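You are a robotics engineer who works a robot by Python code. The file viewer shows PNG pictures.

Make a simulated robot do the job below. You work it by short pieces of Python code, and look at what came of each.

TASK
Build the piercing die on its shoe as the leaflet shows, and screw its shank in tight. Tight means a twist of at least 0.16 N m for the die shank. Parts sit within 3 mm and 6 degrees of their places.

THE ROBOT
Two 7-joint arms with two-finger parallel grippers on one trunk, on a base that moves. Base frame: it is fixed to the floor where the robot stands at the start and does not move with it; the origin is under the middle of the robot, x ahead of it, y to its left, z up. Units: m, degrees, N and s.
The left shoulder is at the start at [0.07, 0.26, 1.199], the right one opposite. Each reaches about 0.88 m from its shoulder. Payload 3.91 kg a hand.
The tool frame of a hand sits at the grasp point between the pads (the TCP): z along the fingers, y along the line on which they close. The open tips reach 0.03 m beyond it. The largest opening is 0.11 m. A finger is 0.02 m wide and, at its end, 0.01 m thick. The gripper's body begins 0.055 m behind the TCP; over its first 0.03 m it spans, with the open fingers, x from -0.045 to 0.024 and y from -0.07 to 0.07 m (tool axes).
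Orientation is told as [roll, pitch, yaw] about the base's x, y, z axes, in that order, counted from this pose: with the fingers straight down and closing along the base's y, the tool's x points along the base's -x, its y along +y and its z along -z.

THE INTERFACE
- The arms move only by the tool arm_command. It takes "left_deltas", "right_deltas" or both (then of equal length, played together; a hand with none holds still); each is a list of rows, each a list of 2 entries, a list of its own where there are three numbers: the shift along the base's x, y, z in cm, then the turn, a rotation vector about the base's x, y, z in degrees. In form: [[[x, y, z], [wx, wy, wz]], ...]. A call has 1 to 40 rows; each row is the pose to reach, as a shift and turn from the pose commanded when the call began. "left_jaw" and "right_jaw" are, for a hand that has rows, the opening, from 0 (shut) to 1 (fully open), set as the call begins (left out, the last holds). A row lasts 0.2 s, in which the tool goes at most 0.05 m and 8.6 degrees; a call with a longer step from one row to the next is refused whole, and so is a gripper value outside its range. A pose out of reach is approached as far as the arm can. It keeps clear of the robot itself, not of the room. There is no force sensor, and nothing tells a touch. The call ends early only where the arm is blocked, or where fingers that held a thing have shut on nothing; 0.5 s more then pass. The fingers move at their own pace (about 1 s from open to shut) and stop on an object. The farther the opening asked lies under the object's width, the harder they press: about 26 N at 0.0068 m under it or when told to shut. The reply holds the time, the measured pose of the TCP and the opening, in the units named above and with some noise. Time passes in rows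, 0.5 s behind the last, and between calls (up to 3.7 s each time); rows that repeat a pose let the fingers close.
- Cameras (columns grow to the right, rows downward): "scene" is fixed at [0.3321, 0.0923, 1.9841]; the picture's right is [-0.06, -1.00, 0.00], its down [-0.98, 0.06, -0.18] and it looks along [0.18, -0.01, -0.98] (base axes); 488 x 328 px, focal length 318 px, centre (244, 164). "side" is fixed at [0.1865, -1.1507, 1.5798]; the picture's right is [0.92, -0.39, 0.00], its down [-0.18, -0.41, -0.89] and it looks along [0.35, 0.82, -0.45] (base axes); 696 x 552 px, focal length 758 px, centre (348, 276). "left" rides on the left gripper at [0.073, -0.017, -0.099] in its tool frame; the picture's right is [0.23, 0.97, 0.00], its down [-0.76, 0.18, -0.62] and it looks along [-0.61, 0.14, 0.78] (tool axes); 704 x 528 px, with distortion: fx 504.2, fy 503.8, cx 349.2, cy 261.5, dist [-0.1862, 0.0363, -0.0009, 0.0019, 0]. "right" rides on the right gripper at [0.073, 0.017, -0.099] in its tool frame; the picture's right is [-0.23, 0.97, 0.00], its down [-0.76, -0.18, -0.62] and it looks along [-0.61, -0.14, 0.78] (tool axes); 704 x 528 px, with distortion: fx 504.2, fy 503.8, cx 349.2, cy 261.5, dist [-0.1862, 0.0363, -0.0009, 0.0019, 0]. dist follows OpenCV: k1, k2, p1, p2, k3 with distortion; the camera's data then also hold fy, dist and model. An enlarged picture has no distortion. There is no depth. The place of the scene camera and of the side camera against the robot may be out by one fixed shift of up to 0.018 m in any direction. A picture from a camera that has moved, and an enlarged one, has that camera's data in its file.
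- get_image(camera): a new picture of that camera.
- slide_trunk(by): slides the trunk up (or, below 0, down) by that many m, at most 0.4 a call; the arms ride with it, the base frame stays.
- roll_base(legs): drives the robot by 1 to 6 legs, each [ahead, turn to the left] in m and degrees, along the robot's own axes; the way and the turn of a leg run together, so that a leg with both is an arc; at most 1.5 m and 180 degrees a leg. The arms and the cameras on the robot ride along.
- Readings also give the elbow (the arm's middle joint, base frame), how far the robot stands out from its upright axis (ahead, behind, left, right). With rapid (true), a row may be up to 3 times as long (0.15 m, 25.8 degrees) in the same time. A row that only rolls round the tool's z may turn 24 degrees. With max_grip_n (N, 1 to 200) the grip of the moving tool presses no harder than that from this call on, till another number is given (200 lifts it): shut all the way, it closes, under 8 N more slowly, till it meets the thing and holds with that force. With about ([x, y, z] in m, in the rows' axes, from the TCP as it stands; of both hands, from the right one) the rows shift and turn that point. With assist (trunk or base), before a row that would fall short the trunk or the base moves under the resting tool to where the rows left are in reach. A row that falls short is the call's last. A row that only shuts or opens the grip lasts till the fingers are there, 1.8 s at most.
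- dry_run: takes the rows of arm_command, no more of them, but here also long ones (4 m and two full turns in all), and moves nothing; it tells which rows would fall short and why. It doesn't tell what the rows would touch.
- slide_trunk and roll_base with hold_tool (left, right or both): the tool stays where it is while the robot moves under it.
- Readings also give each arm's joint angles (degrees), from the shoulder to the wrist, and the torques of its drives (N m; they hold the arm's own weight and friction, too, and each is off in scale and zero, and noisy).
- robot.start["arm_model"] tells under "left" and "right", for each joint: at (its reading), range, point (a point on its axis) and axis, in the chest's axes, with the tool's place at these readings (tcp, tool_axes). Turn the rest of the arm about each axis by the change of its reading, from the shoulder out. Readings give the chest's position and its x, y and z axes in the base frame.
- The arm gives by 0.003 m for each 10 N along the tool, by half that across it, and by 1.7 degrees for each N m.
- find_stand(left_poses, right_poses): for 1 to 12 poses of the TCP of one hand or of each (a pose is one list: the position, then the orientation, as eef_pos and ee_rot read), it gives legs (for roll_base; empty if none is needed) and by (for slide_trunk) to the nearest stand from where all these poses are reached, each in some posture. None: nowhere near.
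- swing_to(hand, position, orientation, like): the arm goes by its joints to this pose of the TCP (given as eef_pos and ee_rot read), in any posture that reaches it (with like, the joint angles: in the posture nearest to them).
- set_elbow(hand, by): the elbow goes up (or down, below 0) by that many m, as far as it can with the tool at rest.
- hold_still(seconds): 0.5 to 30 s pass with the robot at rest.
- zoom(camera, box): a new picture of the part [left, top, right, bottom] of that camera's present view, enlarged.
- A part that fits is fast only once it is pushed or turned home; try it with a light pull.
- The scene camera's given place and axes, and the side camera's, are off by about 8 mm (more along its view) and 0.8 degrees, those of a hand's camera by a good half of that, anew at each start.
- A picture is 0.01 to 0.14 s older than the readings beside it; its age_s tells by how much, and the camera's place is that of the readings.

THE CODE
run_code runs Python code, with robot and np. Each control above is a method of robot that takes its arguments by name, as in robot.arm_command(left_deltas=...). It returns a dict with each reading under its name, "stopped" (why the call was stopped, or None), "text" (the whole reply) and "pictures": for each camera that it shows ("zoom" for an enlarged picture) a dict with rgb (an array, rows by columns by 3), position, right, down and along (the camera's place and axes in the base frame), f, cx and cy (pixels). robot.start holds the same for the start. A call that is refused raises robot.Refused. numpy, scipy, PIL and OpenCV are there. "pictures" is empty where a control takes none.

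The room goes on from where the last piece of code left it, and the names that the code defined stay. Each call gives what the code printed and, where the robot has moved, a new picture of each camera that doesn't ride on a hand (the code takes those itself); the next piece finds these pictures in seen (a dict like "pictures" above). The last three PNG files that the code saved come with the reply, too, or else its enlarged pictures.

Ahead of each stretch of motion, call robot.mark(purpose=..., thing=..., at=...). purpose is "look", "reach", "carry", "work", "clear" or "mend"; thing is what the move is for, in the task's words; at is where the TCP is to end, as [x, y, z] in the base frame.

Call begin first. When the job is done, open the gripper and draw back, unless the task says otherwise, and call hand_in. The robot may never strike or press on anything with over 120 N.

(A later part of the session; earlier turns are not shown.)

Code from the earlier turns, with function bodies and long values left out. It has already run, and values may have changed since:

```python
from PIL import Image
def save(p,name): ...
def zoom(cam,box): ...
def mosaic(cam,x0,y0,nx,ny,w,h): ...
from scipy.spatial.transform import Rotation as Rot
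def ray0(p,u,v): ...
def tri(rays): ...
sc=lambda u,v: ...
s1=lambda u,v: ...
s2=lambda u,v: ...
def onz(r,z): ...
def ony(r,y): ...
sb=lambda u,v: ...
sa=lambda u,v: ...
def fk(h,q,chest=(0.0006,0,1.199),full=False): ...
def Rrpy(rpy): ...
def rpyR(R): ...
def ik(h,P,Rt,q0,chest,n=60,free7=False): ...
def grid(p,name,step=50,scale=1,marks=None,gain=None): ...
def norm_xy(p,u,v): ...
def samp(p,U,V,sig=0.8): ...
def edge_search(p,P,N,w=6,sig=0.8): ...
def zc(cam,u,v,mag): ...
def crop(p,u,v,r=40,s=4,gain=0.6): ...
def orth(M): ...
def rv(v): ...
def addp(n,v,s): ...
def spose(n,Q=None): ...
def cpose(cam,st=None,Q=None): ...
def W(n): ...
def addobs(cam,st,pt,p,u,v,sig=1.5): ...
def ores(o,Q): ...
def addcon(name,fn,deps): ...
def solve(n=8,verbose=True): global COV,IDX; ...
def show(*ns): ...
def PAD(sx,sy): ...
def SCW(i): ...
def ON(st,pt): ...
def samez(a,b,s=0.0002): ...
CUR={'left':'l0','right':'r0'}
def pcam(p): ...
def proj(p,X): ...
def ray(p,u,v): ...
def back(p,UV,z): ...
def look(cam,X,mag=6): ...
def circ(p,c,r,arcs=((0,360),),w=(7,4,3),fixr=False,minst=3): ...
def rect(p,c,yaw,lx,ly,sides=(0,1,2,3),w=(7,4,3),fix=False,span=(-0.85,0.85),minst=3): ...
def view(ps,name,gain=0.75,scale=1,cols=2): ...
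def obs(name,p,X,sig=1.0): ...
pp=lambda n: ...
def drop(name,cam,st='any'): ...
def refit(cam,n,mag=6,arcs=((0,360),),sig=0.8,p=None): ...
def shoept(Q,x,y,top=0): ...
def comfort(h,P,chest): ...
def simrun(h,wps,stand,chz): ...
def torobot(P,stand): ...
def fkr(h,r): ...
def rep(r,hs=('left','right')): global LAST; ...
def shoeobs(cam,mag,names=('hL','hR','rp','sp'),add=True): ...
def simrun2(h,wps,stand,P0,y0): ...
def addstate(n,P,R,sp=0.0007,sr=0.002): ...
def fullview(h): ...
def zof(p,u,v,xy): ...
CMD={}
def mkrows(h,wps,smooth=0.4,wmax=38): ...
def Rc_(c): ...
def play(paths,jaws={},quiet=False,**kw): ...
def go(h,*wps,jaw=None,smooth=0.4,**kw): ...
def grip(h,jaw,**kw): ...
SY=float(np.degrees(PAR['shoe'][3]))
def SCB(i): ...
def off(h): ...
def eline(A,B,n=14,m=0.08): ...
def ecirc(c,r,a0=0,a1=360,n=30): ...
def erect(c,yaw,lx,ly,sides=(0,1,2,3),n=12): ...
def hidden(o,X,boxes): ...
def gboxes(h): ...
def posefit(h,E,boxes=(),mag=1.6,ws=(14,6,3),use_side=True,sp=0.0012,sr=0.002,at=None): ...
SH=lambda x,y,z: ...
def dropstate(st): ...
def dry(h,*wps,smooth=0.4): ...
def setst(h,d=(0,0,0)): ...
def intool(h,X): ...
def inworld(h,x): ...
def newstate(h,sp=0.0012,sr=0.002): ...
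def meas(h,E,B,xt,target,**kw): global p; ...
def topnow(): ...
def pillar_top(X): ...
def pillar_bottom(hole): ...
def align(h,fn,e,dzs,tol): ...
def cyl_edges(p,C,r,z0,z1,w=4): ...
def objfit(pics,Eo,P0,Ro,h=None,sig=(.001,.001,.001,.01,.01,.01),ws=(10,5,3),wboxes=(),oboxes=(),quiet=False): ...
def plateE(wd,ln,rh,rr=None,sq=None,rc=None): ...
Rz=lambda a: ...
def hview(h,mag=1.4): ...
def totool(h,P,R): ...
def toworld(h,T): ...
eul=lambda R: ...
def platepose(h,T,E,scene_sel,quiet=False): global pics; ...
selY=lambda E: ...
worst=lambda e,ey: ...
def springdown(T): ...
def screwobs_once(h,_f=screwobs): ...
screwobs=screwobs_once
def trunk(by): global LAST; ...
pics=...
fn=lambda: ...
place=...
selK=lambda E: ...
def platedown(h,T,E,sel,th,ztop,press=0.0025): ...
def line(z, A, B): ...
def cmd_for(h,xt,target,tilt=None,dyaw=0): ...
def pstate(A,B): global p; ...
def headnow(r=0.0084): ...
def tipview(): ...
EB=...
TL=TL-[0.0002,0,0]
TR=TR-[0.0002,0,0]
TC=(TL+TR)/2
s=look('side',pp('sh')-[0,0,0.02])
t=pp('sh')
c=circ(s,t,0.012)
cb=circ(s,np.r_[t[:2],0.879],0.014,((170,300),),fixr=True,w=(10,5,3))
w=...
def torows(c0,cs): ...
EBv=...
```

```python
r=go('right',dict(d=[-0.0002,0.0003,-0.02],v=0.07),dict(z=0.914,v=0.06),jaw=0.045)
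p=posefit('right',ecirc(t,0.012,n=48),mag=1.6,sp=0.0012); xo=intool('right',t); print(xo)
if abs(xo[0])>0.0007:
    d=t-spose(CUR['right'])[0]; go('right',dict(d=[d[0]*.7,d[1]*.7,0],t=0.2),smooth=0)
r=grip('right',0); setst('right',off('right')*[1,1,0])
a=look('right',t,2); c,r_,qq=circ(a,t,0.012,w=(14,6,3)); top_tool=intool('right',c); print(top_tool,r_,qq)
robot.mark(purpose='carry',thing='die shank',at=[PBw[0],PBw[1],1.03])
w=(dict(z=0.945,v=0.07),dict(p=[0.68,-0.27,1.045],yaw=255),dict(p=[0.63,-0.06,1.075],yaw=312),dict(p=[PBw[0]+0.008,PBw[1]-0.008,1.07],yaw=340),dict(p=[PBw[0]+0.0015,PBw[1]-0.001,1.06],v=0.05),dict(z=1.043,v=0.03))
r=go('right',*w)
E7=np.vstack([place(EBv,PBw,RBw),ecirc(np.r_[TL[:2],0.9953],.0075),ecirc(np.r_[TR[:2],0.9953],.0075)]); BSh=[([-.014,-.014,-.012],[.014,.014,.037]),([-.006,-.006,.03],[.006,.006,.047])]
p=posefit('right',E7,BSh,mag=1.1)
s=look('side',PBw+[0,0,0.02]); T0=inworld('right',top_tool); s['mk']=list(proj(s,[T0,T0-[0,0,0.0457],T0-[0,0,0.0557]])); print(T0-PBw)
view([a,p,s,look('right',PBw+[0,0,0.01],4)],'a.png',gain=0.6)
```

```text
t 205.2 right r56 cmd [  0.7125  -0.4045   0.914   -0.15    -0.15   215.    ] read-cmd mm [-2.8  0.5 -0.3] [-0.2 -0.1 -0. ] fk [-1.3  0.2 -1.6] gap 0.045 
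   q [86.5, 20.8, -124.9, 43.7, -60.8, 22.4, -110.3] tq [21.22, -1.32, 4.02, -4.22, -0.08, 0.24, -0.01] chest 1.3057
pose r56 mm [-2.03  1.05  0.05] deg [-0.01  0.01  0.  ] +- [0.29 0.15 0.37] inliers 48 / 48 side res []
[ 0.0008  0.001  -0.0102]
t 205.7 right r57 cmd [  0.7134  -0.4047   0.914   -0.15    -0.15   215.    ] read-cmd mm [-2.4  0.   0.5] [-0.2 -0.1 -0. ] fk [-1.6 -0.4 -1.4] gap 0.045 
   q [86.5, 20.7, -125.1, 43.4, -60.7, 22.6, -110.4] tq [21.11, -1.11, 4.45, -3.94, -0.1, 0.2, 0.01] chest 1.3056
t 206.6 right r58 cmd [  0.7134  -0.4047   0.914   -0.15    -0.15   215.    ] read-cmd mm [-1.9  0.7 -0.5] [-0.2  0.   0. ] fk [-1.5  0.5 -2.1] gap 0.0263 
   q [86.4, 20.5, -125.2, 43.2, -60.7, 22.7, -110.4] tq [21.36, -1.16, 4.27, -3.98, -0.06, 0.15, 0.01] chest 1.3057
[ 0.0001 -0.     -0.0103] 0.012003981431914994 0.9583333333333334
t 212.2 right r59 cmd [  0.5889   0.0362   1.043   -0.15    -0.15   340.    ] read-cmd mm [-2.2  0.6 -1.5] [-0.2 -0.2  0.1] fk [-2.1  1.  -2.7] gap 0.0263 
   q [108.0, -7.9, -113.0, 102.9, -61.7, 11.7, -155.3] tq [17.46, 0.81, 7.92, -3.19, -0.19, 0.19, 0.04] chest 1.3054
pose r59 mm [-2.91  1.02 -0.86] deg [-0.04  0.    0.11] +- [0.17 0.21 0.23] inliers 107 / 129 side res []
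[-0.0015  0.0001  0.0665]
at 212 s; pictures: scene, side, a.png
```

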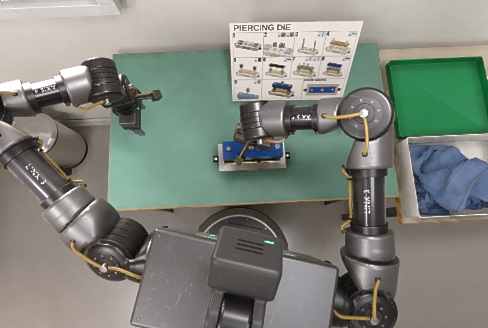

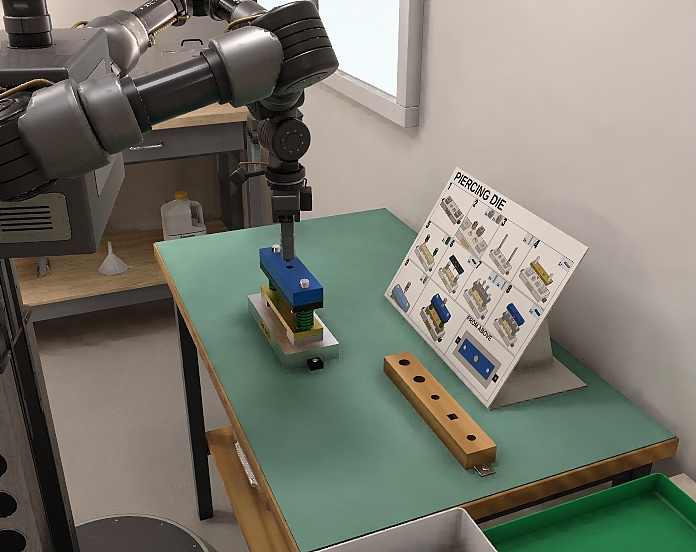

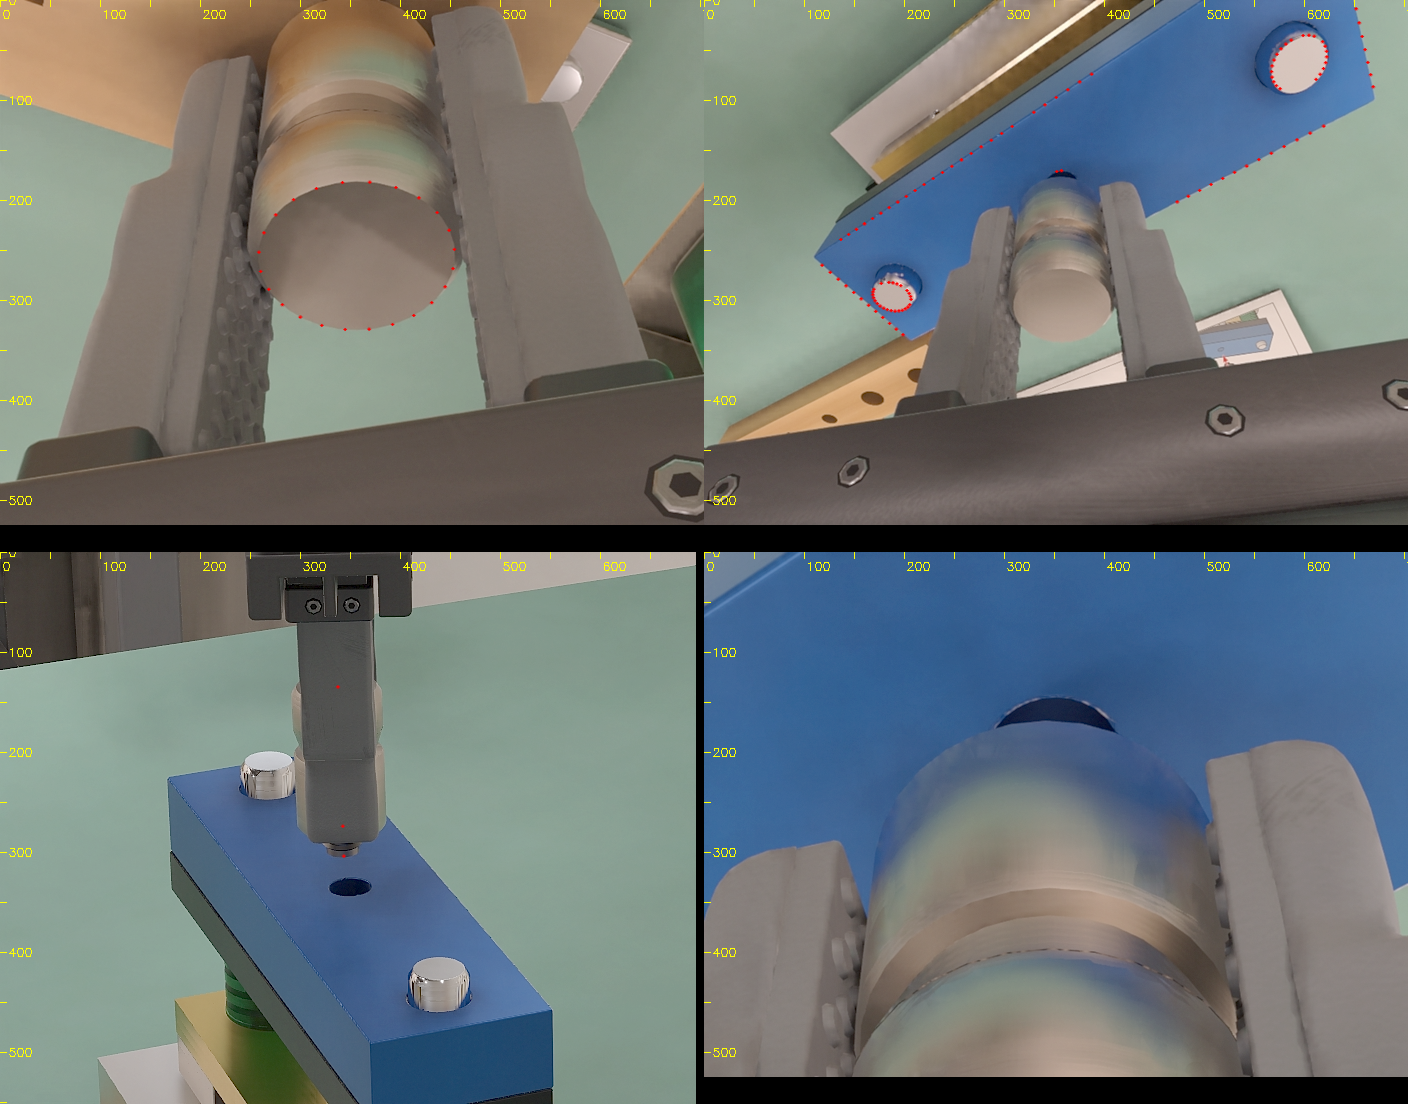

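```python
print(cyl_edges(s,T0,0.0135,T0[2]-0.043,T0[2]-0.028),cyl_edges(s,T0,0.0135,T0[2]-0.013,T0[2]-0.004))
c0_=crop(s,345,300,50,5,0.5)
stub_tool=top_tool+[0.0002,0,0.0537]
def sstate():
    global p
    p=posefit('right',E7,BSh,mag=1.1); e=inworld('right',stub_tool)-PBw; print('stub tip - hole mm',(e*1000).round(2)); return e
e=inworld('right',stub_tool)-PBw
go('right',dict(d=[-e[0],-e[1],-(e[2]-0.0025)],tilt=[-0.1,-0.15],v=0.02),dict(t=0.2),smooth=0.1); e=sstate()
s=look('side',PBw+[0,0,0.02]); u,v=proj(s,PBw+[0,0,0.008])[0]
Image.fromarray(np.hstack([c0_,crop(s,u,v,50,5,0.5)])).save('a.png')
```

```text
('lateral mm', np.float64(0.3003957286456872), 'radius', np.float64(13.500152163752313)) ('lateral mm', np.float64(0.39367681732089943), 'radius', np.float64(13.458860663036349))
t 213.4 right r60 cmd [  0.5905   0.0363   1.0327  -0.1     -0.15   340.    ] read-cmd mm [-0.6  0.  -2. ] [-0.3 -0.1  0.1] fk [-0.9  0.2 -3. ] gap 0.0263 
   q [106.8, -8.2, -114.0, 101.9, -61.3, 10.8, -156.0] tq [17.04, 0.91, 8.12, -3.22, -0.07, 0.23, 0.01] chest 1.3054
pose r60 mm [-2.15  0.12 -0.99] deg [-0.06  0.01  0.09] +- [0.16 0.19 0.21] inliers 90 / 126 side res []
stub tip - hole mm [ 0.76 -0.88  2.36]
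at 213 s; pictures: scene, side, a.png
```

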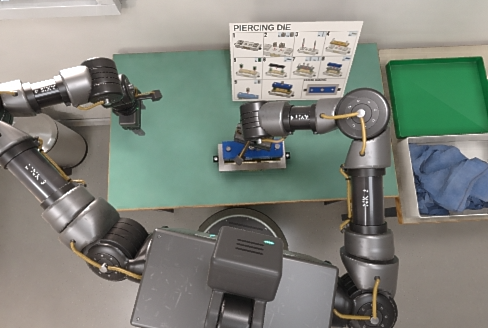

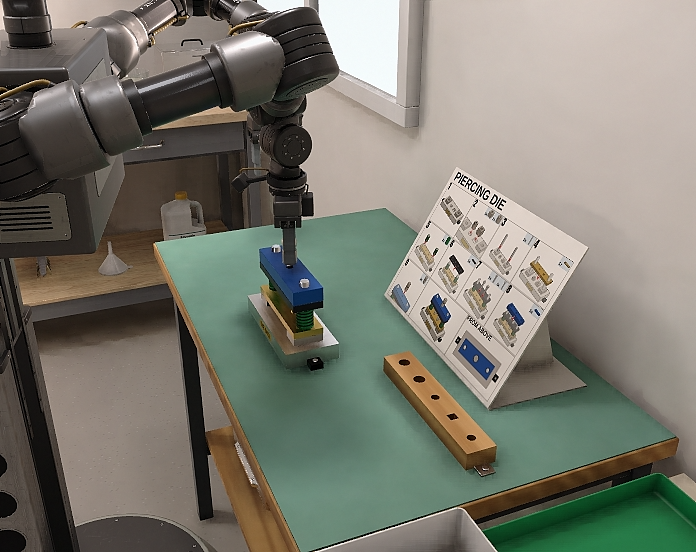

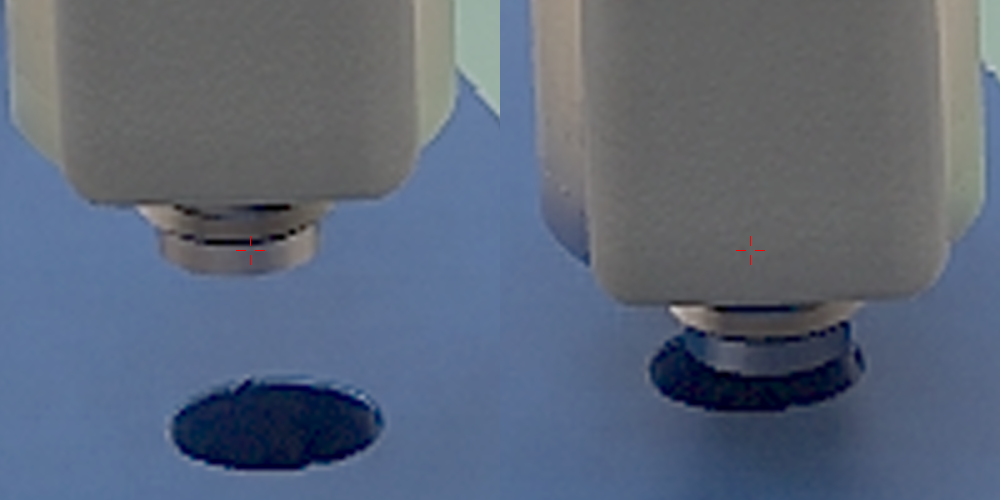

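```python
go('right',dict(d=[-0.0006,0.0006,-0.001],t=0.2),dict(d=[0,0,-0.005],v=0.015),dict(t=0.1),smooth=0.1); e=sstate()
s=look('side',PBw+[0,0,0.02]); u,v=proj(s,PBw+[0,0,0.008])[0]
Image.fromarray(np.hstack([grid(p,None,marks=p['mk'],gain=0.6)[:500],crop(s,u,v,50,5,0.5)])).save('a.png')
```

```text
t 214.4 right r61 cmd [  0.5899   0.0369   1.0267  -0.1     -0.15   340.    ] read-cmd mm [-2.1 -0.9  0.4] [-0.1 -0.2 -0. ] fk [-1.  -0.2 -0.3] gap 0.0263 
   q [106.4, -8.3, -114.2, 101.9, -61.1, 10.3, -155.9] tq [14.9, 0.79, 7.88, -1.0, 0.72, 0.15, -0.09] chest 1.3055
pose r61 mm [-2.11  0.29  1.11] deg [-0.04 -0.    0.11] +- [0.15 0.18 0.2 ] inliers 90 / 125 side res []
stub tip - hole mm [ 0.2  -0.09 -1.53]
at 214 s; pictures: scene, side, a.png
```

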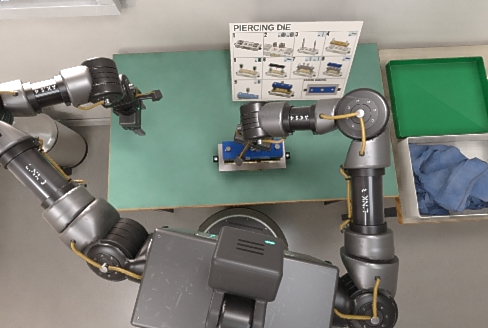

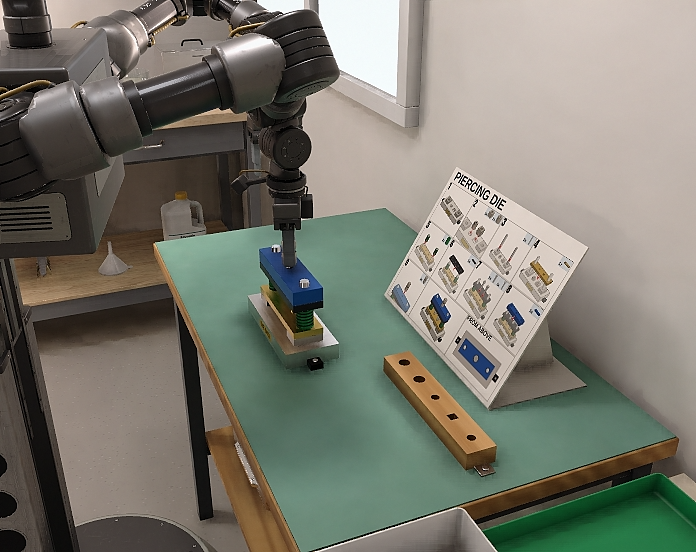

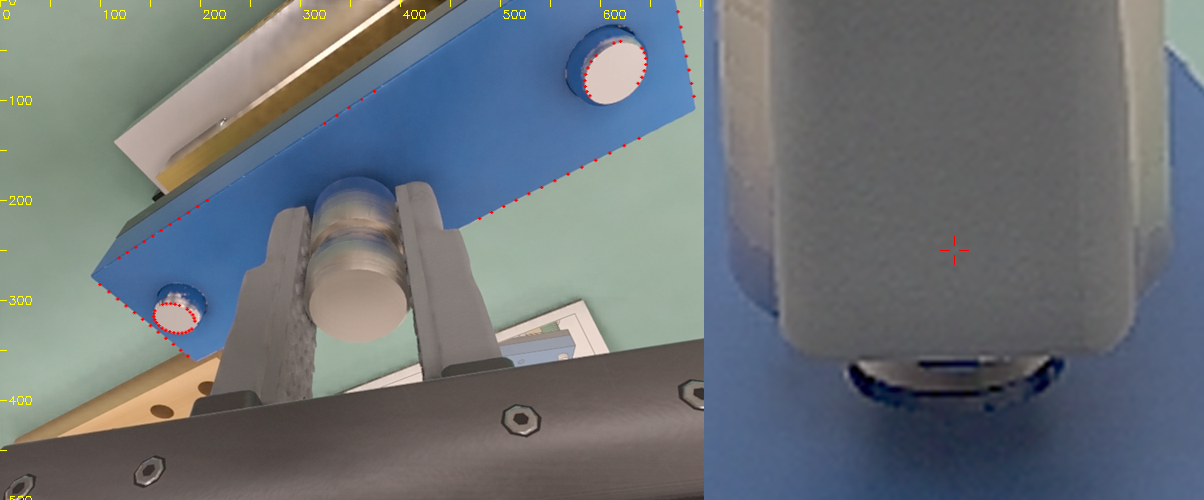

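```python
robot.mark(purpose='work',thing='die shank',at=[PBw[0],PBw[1],1.021])
def turn(ang,dz=0,w=90,**kw):
    try: return go('right',dict(d=[0,0,dz],dyaw=ang,w=w),smooth=0.2,**kw)
    except robot.Refused as ex:
        print('refused',ex); return go('right',dict(dyaw=ang,w=w),smooth=0.2,**kw)
r=turn(-160,-0.0008); e=sstate()
def sview():
    s=look('side',PBw+[0,0,0.02]); u,v=proj(s,PBw+[0,0,0.012])[0]
    Image.fromarray(np.hstack([grid(p,None,marks=p['mk'],gain=0.6)[:500],crop(s,u,v,125,2,0.5)])).save('a.png')
def shanktop():
    X=inworld('right',top_tool); a=look('right',X,2); c,r_,qq=circ(a,X,0.012,w=(14,6,3)); print('top in tool',intool('right',c),round(r_*1000,2),round(qq,2))
shanktop(); sview()
```

```text
t 216.8 right r62 cmd [  0.5899   0.0369   1.0259  -0.1     -0.15   180.    ] read-cmd mm [-3.5  0.1  1.3] [ 0.1  0.3 -0.1] fk [-4.6  0.7  0.7] gap 0.0263 
   q [101.3, -6.4, -107.5, 100.8, -69.6, 7.8, 1.8] tq [16.84, 1.01, 8.63, -3.49, -0.38, -0.44, 0.03] chest 1.3057
pose r62 mm [-2.94  0.54  1.35] deg [ 0.02 -0.03 -0.02] +- [0.13 0.2  0.16] inliers 129 / 137 side res []
stub tip - hole mm [-0.05  0.12 -2.1 ]
top in tool [-0.     -0.     -0.0103] 12.01 0.9
at 217 s; pictures: scene, side, a.png
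```

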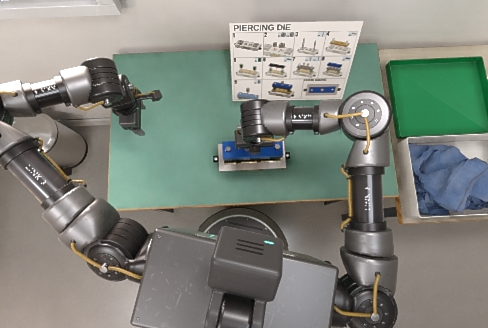

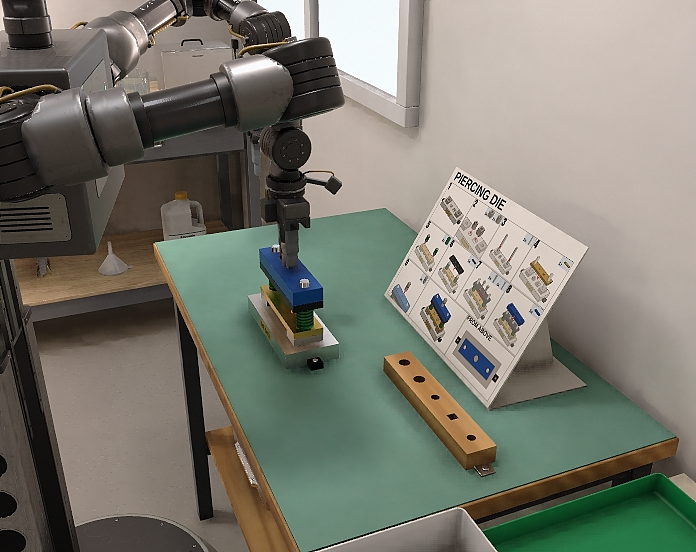

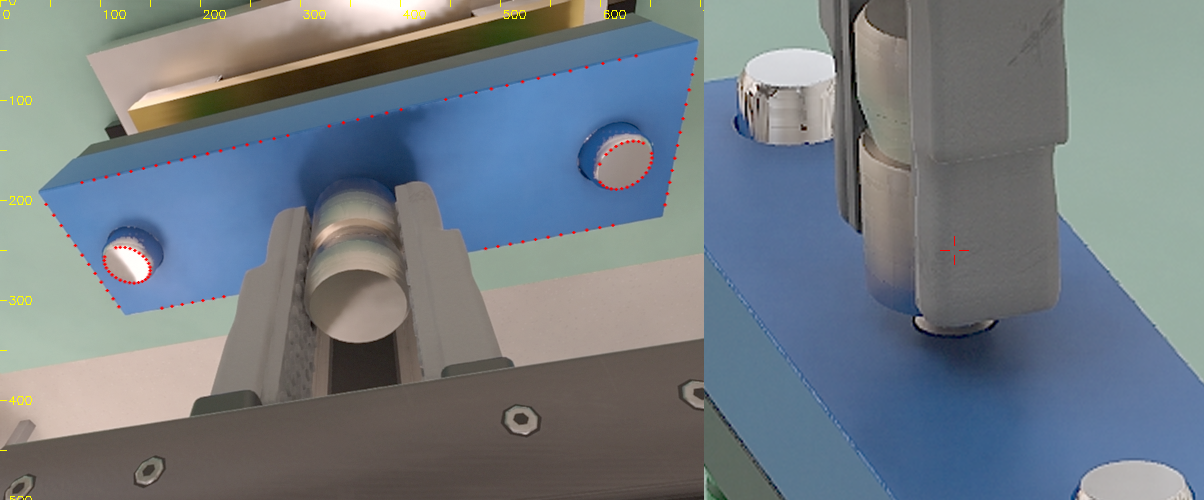

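```python
r=turn(-160,-0.001,w=105); e=sstate(); shanktop(); sview()
```

```text
t 219.0 right r63 cmd [ 0.5899  0.0369  1.0249 -0.1    -0.15   20.    ] read-cmd mm [-1.9  0.2  0.5] [ 0.3 -0.  -0.2] fk [-2.6  0.7  1.1] gap 0.0263 
   q [100.6, -6.2, -106.7, 100.4, -70.6, 7.1, 161.3] tq [16.3, -0.38, 8.25, -2.6, -0.15, -0.05, 0.0] chest 1.3054
pose r63 mm [-2.26  0.49  1.45] deg [ 0.03  0.01 -0.04] +- [0.14 0.2  0.17] inliers 122 / 138 side res []
stub tip - hole mm [ 0.05 -0.04 -2.99]
top in tool [ 0.     -0.0001 -0.0103] 12.04 0.94
at 219 s; pictures: scene, side, a.png
```

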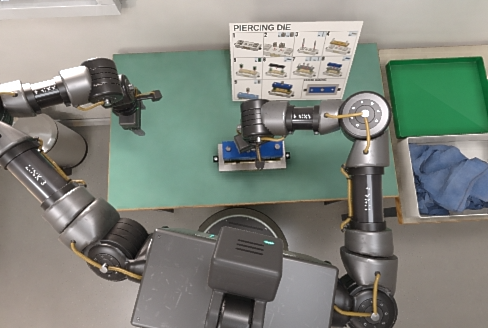

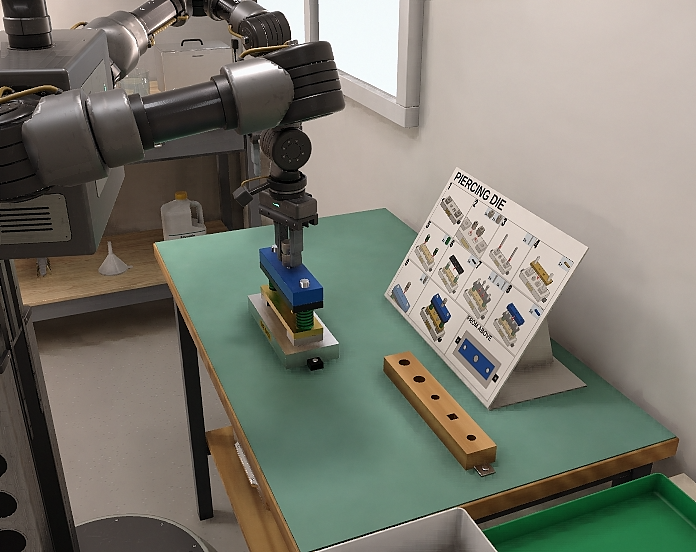

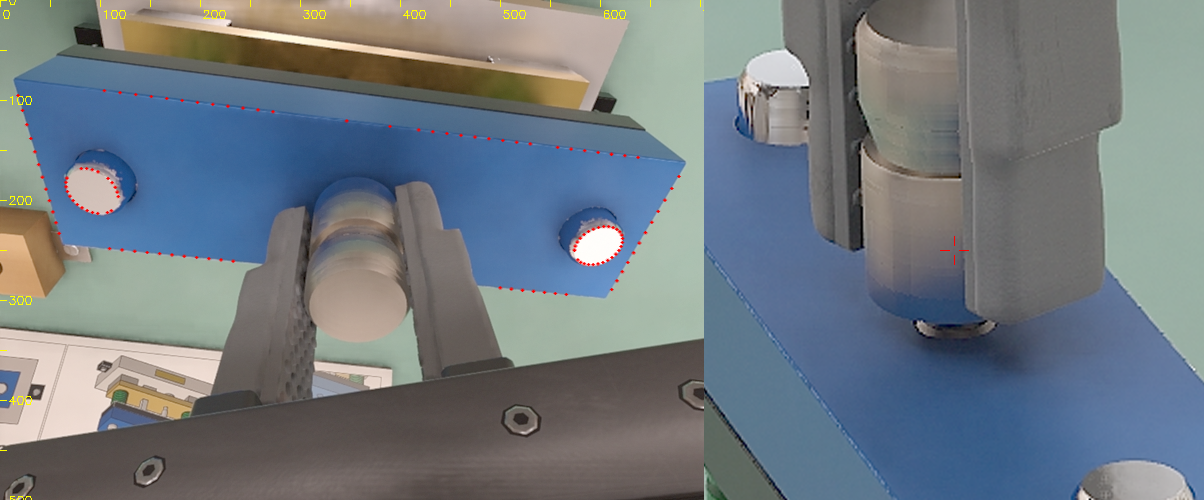

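```python
def shank_z():
    s=look('side',PBw+[0,0,0.03]); X=inworld('right',top_tool); X[:2]=PBw[:2]; return s
def measure_top(z0):
    X=np.r_[PBw[:2],z0]; a=look('right',X,2); c,r_,qq=circ(a,X,0.012,w=(25,14,6,3)); z=zof(a,*proj(a,c)[0],PBw); print('shank top z',round(z,4),'gap mm',round((z-0.0457-PBw[2])*1000,2),round(qq,2)); return z
def rewind(ztop):
    global top_tool
    go('right',dict(z=1.0265),jaw=0.042,smooth=0)
    turn(344-CMD['right'][5],0,w=112)
    posefit('right',E7,BSh,mag=1.1); z=measure_top(ztop)
    grip('right',0); posefit('right',E7,BSh,mag=1.1); z=measure_top(z); top_tool=intool('right',np.r_[PBw[:2],z]); print(top_tool); return z
ztop=measure_top(inworld('right',top_tool)[2])
ztop=rewind(ztop); stub_tool=top_tool+[0,0,0.0537]
if abs(ztop-1.0366)<0.001:
    r=turn(-326,-0.0022,w=105); e=sstate(); ztop=measure_top(ztop-0.0017)
sview()
```

```text
shank top z 1.0368 gap mm 5.23 0.96
t 219.7 right r64 cmd [ 0.5899  0.0369  1.0265 -0.1    -0.15   20.    ] read-cmd mm [-2.3  0.6 -1.3] [ 0.2 -0.   0.1] fk [-3.5  1.  -1. ] gap 0.0424 
   q [100.6, -6.2, -106.7, 100.7, -70.6, 7.0, 161.2] tq [17.17, 0.16, 8.3, -0.97, -0.19, 0.17, -0.08] chest 1.3053
t 223.4 right r65 cmd [  0.5899   0.0369   1.0265  -0.1     -0.15   344.    ] read-cmd mm [-1.4  0.5  0.5] [-0.  -0.3  0.2] fk [-3.7  1.5 -0.7] gap 0.0424 
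   q [114.4, -12.6, -125.2, 103.6, -45.9, 14.2, -155.1] tq [16.12, 1.85, 6.69, -3.26, -0.25, 0.2, 0.04] chest 1.306
pose r65 mm [-2.28  1.28 -0.1 ] deg [-0.03 -0.    0.16] +- [0.15 0.19 0.18] inliers 90 / 129 side res []
shank top z 1.0372 gap mm 5.57 0.92
t 224.2 right r66 cmd [  0.5899   0.0369   1.0265  -0.1     -0.15   344.    ] read-cmd mm [-3.7 -0.5 -0.9] [-0.2 -0.4  0.1] fk [-4.2  1.1 -0.7] gap 0.0265 
   q [114.4, -12.6, -125.2, 103.7, -46.0, 14.1, -155.0] tq [15.53, 2.03, 7.05, -3.85, 0.36, -0.11, -0.03] chest 1.306
pose r66 mm [-3.19  0.45 -0.17] deg [-0.02 -0.01  0.08] +- [0.14 0.19 0.18] inliers 96 / 129 side res []
shank top z 1.0372 gap mm 5.62 0.85
[-0.0008  0.0001 -0.0109]
t 228.1 right r67 cmd [ 0.5899  0.0369  1.0243 -0.1    -0.15   18.    ] read-cmd mm [-3.2  0.2 -0.3] [0.2 0.2 0. ] fk [-2.6 -0.5 -0.4] gap 0.0265 
   q [99.6, -6.0, -106.1, 100.3, -71.4, 6.4, 162.9] tq [16.94, 0.35, 9.37, -2.8, 0.06, -0.25, 0.08] chest 1.3065
pose r67 mm [-3.35  0.22  0.4 ] deg [0.02 0.   0.01] +- [0.14 0.2  0.16] inliers 124 / 136 side res []
stub tip - hole mm [-0.08  0.12 -4.01]
shank top z 1.0353 gap mm 3.65 0.9
at 228 s; pictures: scene, side, a.png
```

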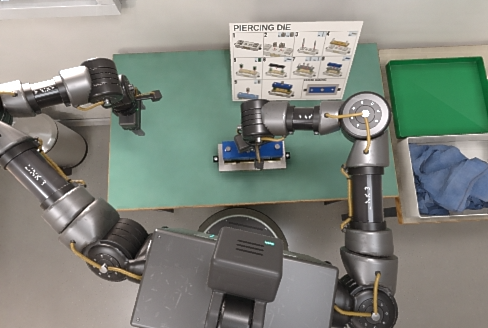

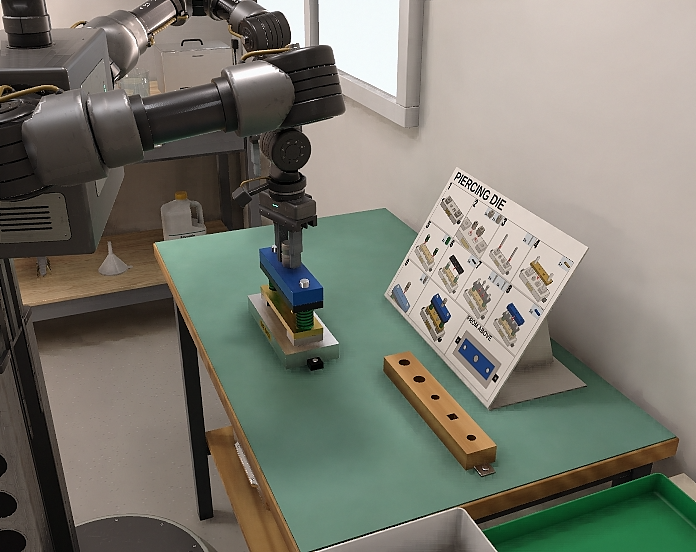

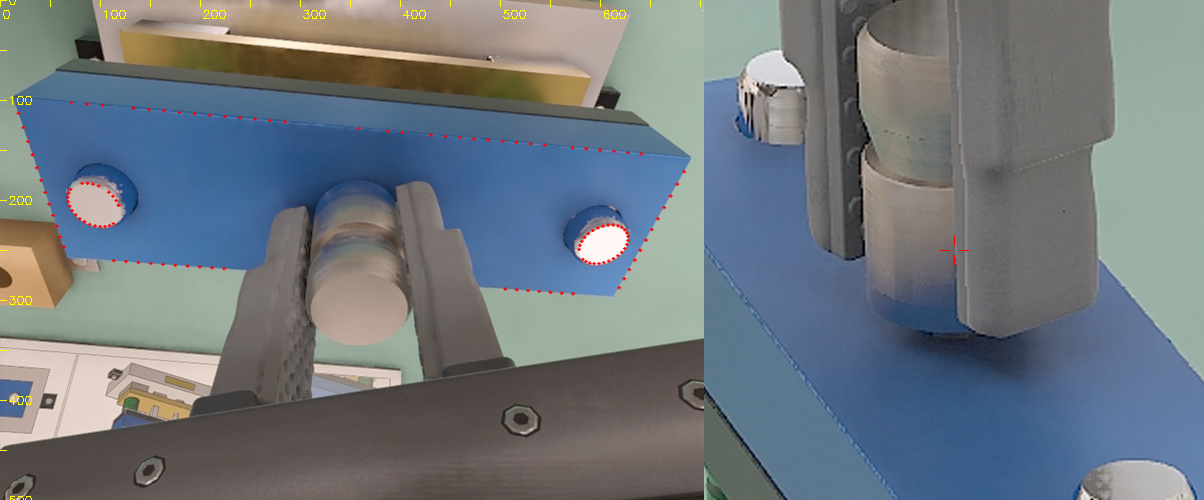

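```python
def rewind(ztop,to=338,dx=0,**kw):
    global top_tool
    go('right',dict(z=1.0262,d=[dx,0,0]),jaw=0.042,smooth=0)
    turn(to-CMD['right'][5],0,w=112)
    grip('right',0,**kw); posefit('right',E7,BSh,mag=1.1); z=measure_top(ztop); top_tool=intool('right',np.r_[PBw[:2],z]); print(top_tool); return z
z1_=rewind(ztop,dx=0.0004); stub_tool=top_tool+[0,0,0.0537]
if abs(z1_-ztop)<0.001:
    r=turn(-322,-0.002,w=105); e=sstate(); ztop=measure_top(ztop-0.0016)
sview()
```

```text
t 229.0 right r68 cmd [ 0.5903  0.0369  1.0262 -0.1    -0.15   18.    ] read-cmd mm [-1.7  1.5  0.6] [0.2 0.1 0. ] fk [-2.6  0.7  0.3] gap 0.0416 
   q [99.8, -6.1, -105.9, 100.1, -71.6, 6.6, 162.9] tq [17.18, 0.01, 8.23, -1.4, -0.18, 0.16, -0.07] chest 1.3072
t 232.5 right r69 cmd [  0.5903   0.0369   1.0262  -0.1     -0.15   338.    ] read-cmd mm [-3.4  1.5 -0.9] [ 0.2 -0.2  0.2] fk [-3.7  0.7 -0.4] gap 0.0416 
   q [114.0, -12.2, -125.0, 103.5, -46.1, 14.1, -149.5] tq [16.39, 1.38, 5.78, -3.75, -0.19, 0.15, -0.04] chest 1.3067
t 233.9 right r70 cmd [  0.5903   0.0369   1.0262  -0.1     -0.15   338.    ] read-cmd mm [-1.9 -0.5 -1. ] [ 0.  -0.3  0.2] fk [-2.9 -0.1 -0.6] gap 0.0265 
   q [114.0, -12.3, -125.1, 103.3, -46.2, 14.2, -149.6] tq [16.47, 2.09, 6.78, -3.87, -0.11, -0.04, 0.03] chest 1.3067
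pose r70 mm [-2.42  0.33 -0.71] deg [-0.01 -0.02  0.14] +- [0.15 0.18 0.2 ] inliers 93 / 124 side res []
shank top z 1.0353 gap mm 3.66 0.9
[ 0.0004 -0.0001 -0.0098]
t 237.8 right r71 cmd [ 0.5903  0.0369  1.0242 -0.1    -0.15   16.    ] read-cmd mm [-2.  -0.9 -1. ] [ 0.3 -0.  -0.1] fk [-1.7 -1.1  0.3] gap 0.0265 
   q [99.1, -5.8, -105.6, 100.2, -72.0, 5.8, 164.6] tq [16.71, 1.14, 7.85, -2.11, -0.6, 0.16, 0.0] chest 1.3079
pose r71 mm [-2.46  0.6  -0.17] deg [ 0.05  0.   -0.07] +- [0.14 0.2  0.17] inliers 118 / 136 side res []
stub tip - hole mm [ 0.18 -0.05 -5.8 ]
shank top z 1.0338 gap mm 2.21 0.96
at 238 s; pictures: scene, side, a.png
```

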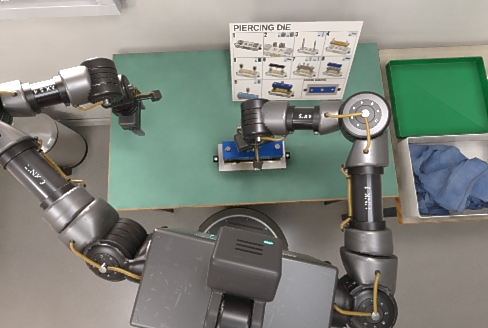

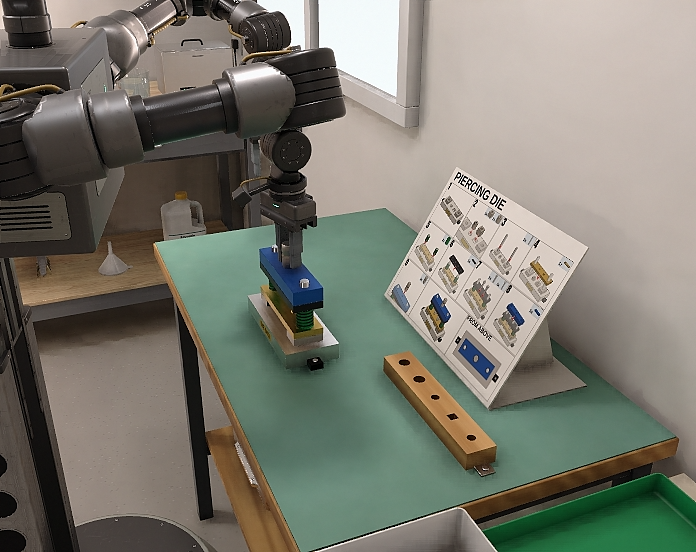

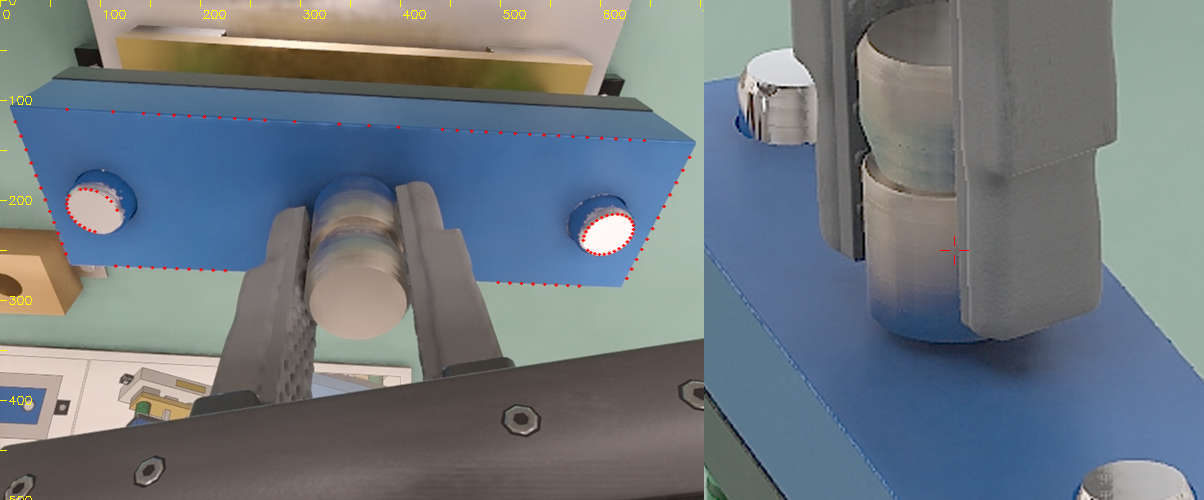

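```python
print(CMD); print(ztop, top_tool)
sstate()
```

```text
{'left': array([   0.68  ,    0.38  ,    1.08  ,   -0.1   ,    0.    , -270.7697]), 'right': array([ 0.5903,  0.0369,  1.0242, -0.1   , -0.15  , 16.    ])}
1.0338253711566316 [ 0.0004 -0.0001 -0.0098]
pose r71 mm [-2.46  0.6  -0.17] deg [ 0.05 -0.   -0.07] +- [0.14 0.2  0.17] inliers 118 / 136 side res []
stub tip - hole mm [ 0.18 -0.05 -5.8 ]
at 238 s; pictures: 725_zoom.png
```

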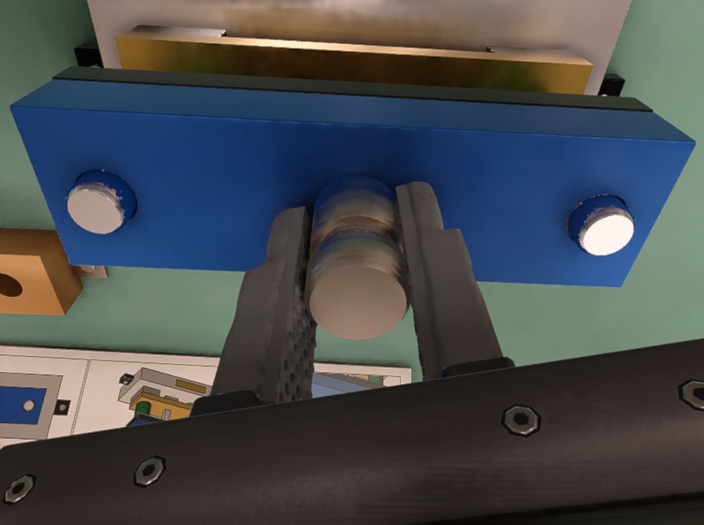

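```python
robot.mark(purpose='work',thing='die shank',at=[0.588,0.037,1.024])
z1_=rewind(ztop,max_grip_n=18)
stub_tool=top_tool+[0,0,0.0537]
r=turn(-322,-0.002,w=105)
sstate()
ztop=measure_top(ztop-0.0016)
sview()
```

```text
t 238.4 right r72 cmd [ 0.5903  0.0369  1.0262 -0.1    -0.15   16.    ] read-cmd mm [-1.  -0.2  0. ] [ 0.2 -0.  -0.1] fk [-1.7  0.6  1.1] gap 0.0415 
   q [99.3, -5.9, -105.4, 100.2, -72.2, 6.0, 164.7] tq [16.78, -0.74, 8.5, -1.45, -0.12, 0.18, 0.0] chest 1.3088
t 242.1 right r73 cmd [  0.5903   0.0369   1.0262  -0.1     -0.15   338.    ] read-cmd mm [-1.2  0.3 -0.2] [-0.2 -0.4  0.4] fk [-2.   1.2  1. ] gap 0.0415 
   q [113.8, -12.4, -124.7, 103.3, -46.8, 13.9, -149.7] tq [16.19, 1.71, 6.01, -3.51, -0.24, 0.31, -0.02] chest 1.3085
t 243.6 right r74 cmd [  0.5903   0.0369   1.0262  -0.1     -0.15   338.    ] read-cmd mm [-0.8 -0.6 -0.5] [-0.2 -0.4  0.4] fk [-3.2 -0.1 -0.9] gap 0.0264 
   q [113.7, -12.4, -124.8, 103.2, -46.8, 13.9, -149.8] tq [15.61, 1.51, 7.55, -3.56, 0.74, 0.05, 0.06] chest 1.3073
pose r74 mm [-1.98 -0.11 -0.65] deg [-0.05 -0.01  0.23] +- [0.15 0.19 0.2 ] inliers 85 / 125 side res []
shank top z 1.0341 gap mm 2.46 0.86
[ 0.001   0.0001 -0.0085]
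t 247.4 right r75 cmd [ 0.5903  0.0369  1.0242 -0.1    -0.15   16.    ] read-cmd mm [-1.3  0.5 -0.5] [0.1 0.1 0. ] fk [-1.5  1.2 -0.2] gap 0.0264 
   q [99.4, -6.2, -105.8, 99.8, -71.9, 6.4, 164.4] tq [17.3, 0.96, 9.26, -2.81, -0.01, -0.24, 0.14] chest 1.3065
pose r75 mm [-2.09  0.62 -0.2 ] deg [0.01 0.02 0.06] +- [0.13 0.2  0.16] inliers 115 / 140 side res []
stub tip - hole mm [-0.08  0.02 -7.09]
shank top z 1.0322 gap mm 0.63 0.9
at 247 s; pictures: scene, side, a.png
```

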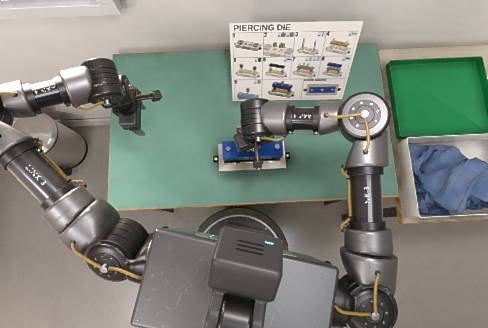

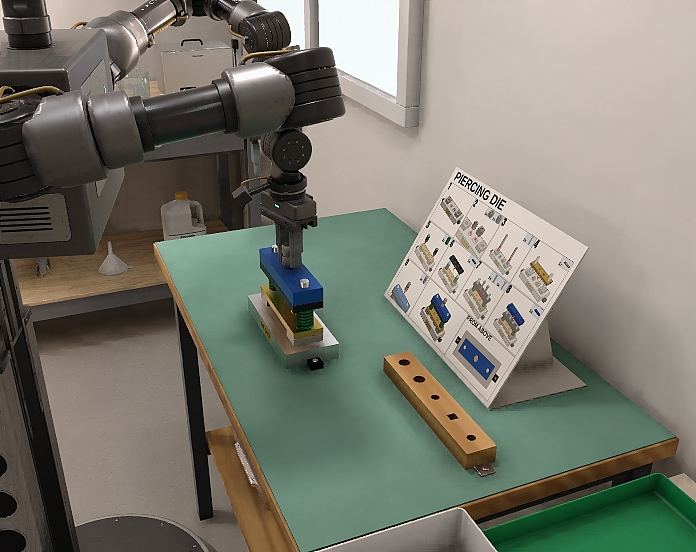

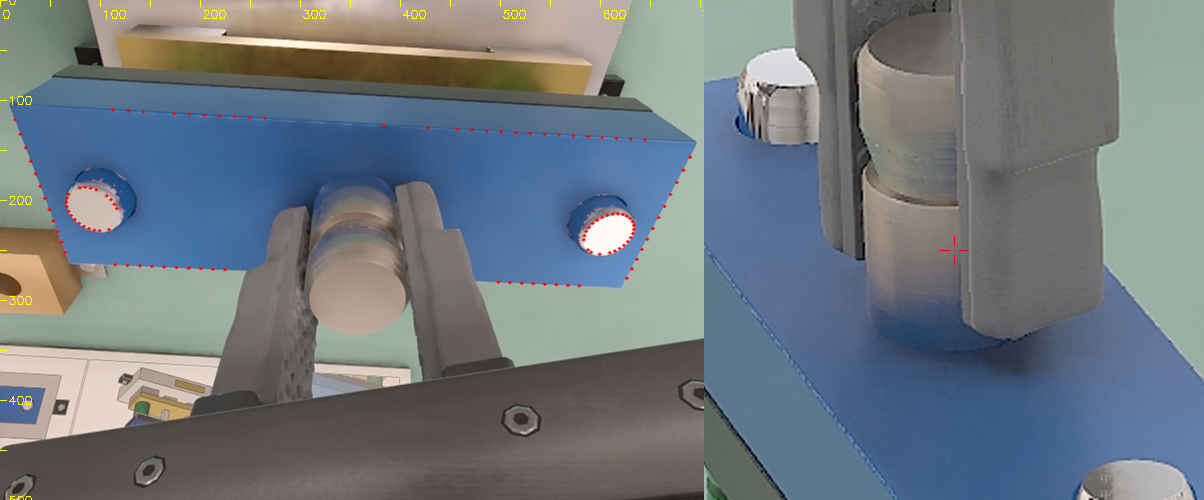

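```python
r=robot.get_image(camera='right')
print([k for k in r]); print(r['text'][:1500])
s=look('side',PBw+[0,0,0.005],6)
view([s],'a.png',gain=0.6)
```

```text
['stopped', 'text', 'taken', 'pictures']
taken
at 247 s; pictures: a.png
```

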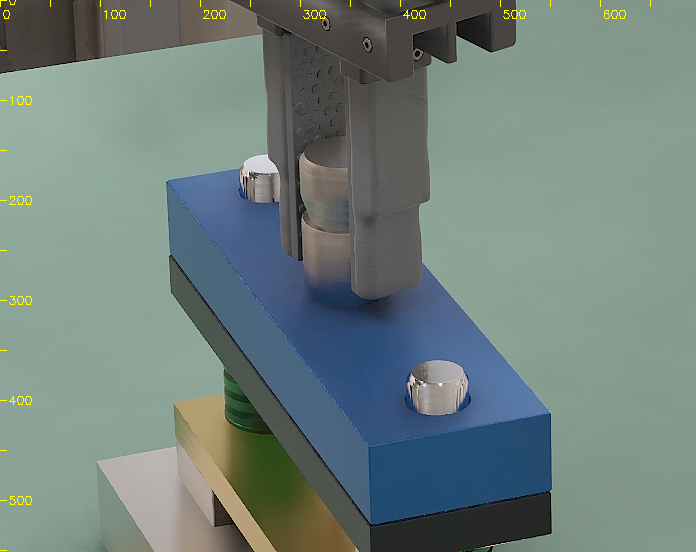

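```python
z1_=rewind(ztop,to=290,max_grip_n=15)
stub_tool=top_tool+[0,0,0.0537]
r=turn(-90,-0.0005,w=80)
sstate()
ztop=measure_top(ztop-0.0004)
sview()
```

```text
t 248.1 right r76 cmd [ 0.5903  0.0369  1.0262 -0.1    -0.15   16.    ] read-cmd mm [-0.7  1.  -2.1] [ 0.1  0.2 -0.3] fk [-0.4  1.7 -1.2] gap 0.0423 
   q [99.5, -6.1, -105.6, 99.9, -72.0, 6.4, 164.6] tq [17.3, -0.52, 8.3, -1.34, -0.13, 0.25, 0.02] chest 1.3061
t 251.6 right r77 cmd [  0.5903   0.0369   1.0262  -0.1     -0.15   290.    ] read-cmd mm [-1.9 -1.1 -0.5] [-0.1 -0.   0.3] fk [-0.9  0.6 -0.8] gap 0.0423 
   q [111.8, -11.0, -122.0, 102.8, -50.6, 13.3, -103.0] tq [16.09, 2.04, 6.65, -2.27, -0.14, 0.14, 0.01] chest 1.3063
t 253.1 right r78 cmd [  0.5903   0.0369   1.0262  -0.1     -0.15   290.    ] read-cmd mm [-2.8  0.4 -0.8] [-0.2  0.3  0.3] fk [-2.6  1.  -0.8] gap 0.0267 
   q [111.8, -11.1, -122.1, 102.7, -50.6, 13.6, -103.2] tq [16.32, 2.69, 6.95, -4.76, -0.02, -0.3, -0.01] chest 1.3065
pose r78 mm [-2.69  0.29 -1.12] deg [-0.01  0.    0.06] +- [0.17 1.2  0.52] inliers 27 / 27 side res []
shank top z 1.0316 gap mm -0.05 0.93
[ 0.0001 -0.0001 -0.0065]
t 255.2 right r79 cmd [  0.5903   0.0369   1.0257  -0.1     -0.15   200.    ] read-cmd mm [-2.3  0.3 -0.1] [-0.1  0.3  0.1] fk [-2.   0.9  1.2] gap 0.0261 
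   q [103.7, -7.4, -111.3, 100.9, -65.0, 9.3, -17.6] tq [17.56, 0.46, 8.36, -3.05, -0.17, -0.41, 0.11] chest 1.3084
pose r79 mm [-2.34  0.5  -0.31] deg [ 0.03 -0.03  0.06] +- [0.13 0.2  0.16] inliers 127 / 139 side res []
stub tip - hole mm [ 0.74  0.24 -7.74]
shank top z 1.032 gap mm 0.36 0.89
at 255 s; pictures: scene, side, a.png
```

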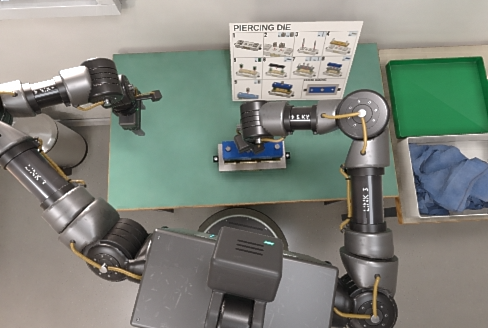

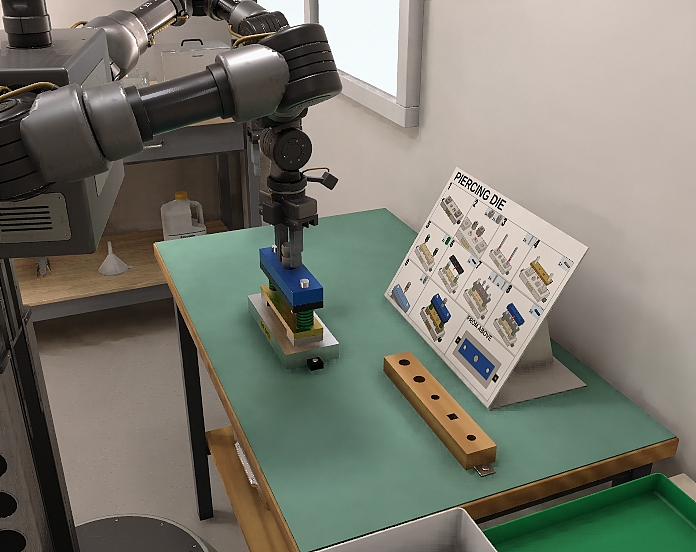

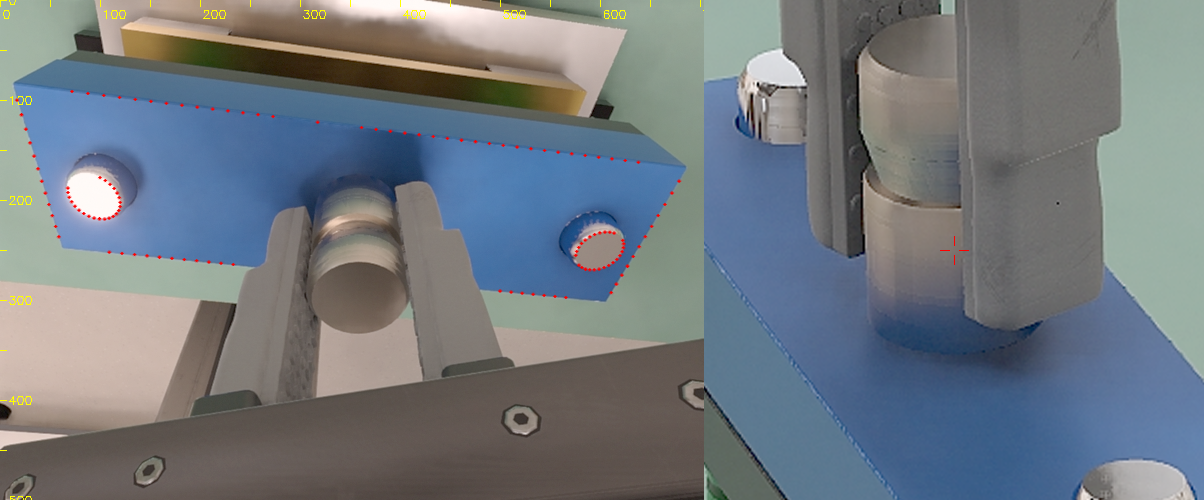

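```python
S0=look('side',PBw+[0,0,0.02],6)
for i in range(3):
    r=turn(-35,-0.0001,w=60)
    tq=r['right_joint torques'][6]
    if tq>0.22: break
sstate()
ztop=measure_top(ztop-0.0002)
sview()
```

```text
t 256.4 right r80 cmd [  0.5903   0.0369   1.0256  -0.1     -0.15   165.    ] read-cmd mm [-2.3  0.1 -0.2] [-0.1  0.2 -0.1] fk [-2.6  0.2 -1.5] gap 0.0261 
   q [101.7, -6.7, -108.3, 100.5, -68.7, 8.0, 16.6] tq [16.46, -0.6, 8.76, -2.93, 0.41, -0.36, 0.06] chest 1.3041
t 257.6 right r81 cmd [  0.5903   0.0369   1.0255  -0.1     -0.15   130.    ] read-cmd mm [-1.9 -1.4 -0.4] [0.1 0.2 0.3] fk [-0.8 -2.  -0.5] gap 0.027 
   q [101.0, -6.5, -107.6, 100.2, -69.8, 7.5, 50.8] tq [15.81, -1.51, 9.31, -1.92, 1.29, 0.04, 0.24] chest 1.3059
pose r81 mm [-1.34 -2.54 -1.46] deg [ 0.03 -0.01  0.15] +- [0.21 0.74 0.59] inliers 26 / 38 side res []
stub tip - hole mm [ 1.84 -2.96 -9.09]
shank top z 1.0296 gap mm -2.06 0.92
at 258 s; pictures: scene, side, a.png
```

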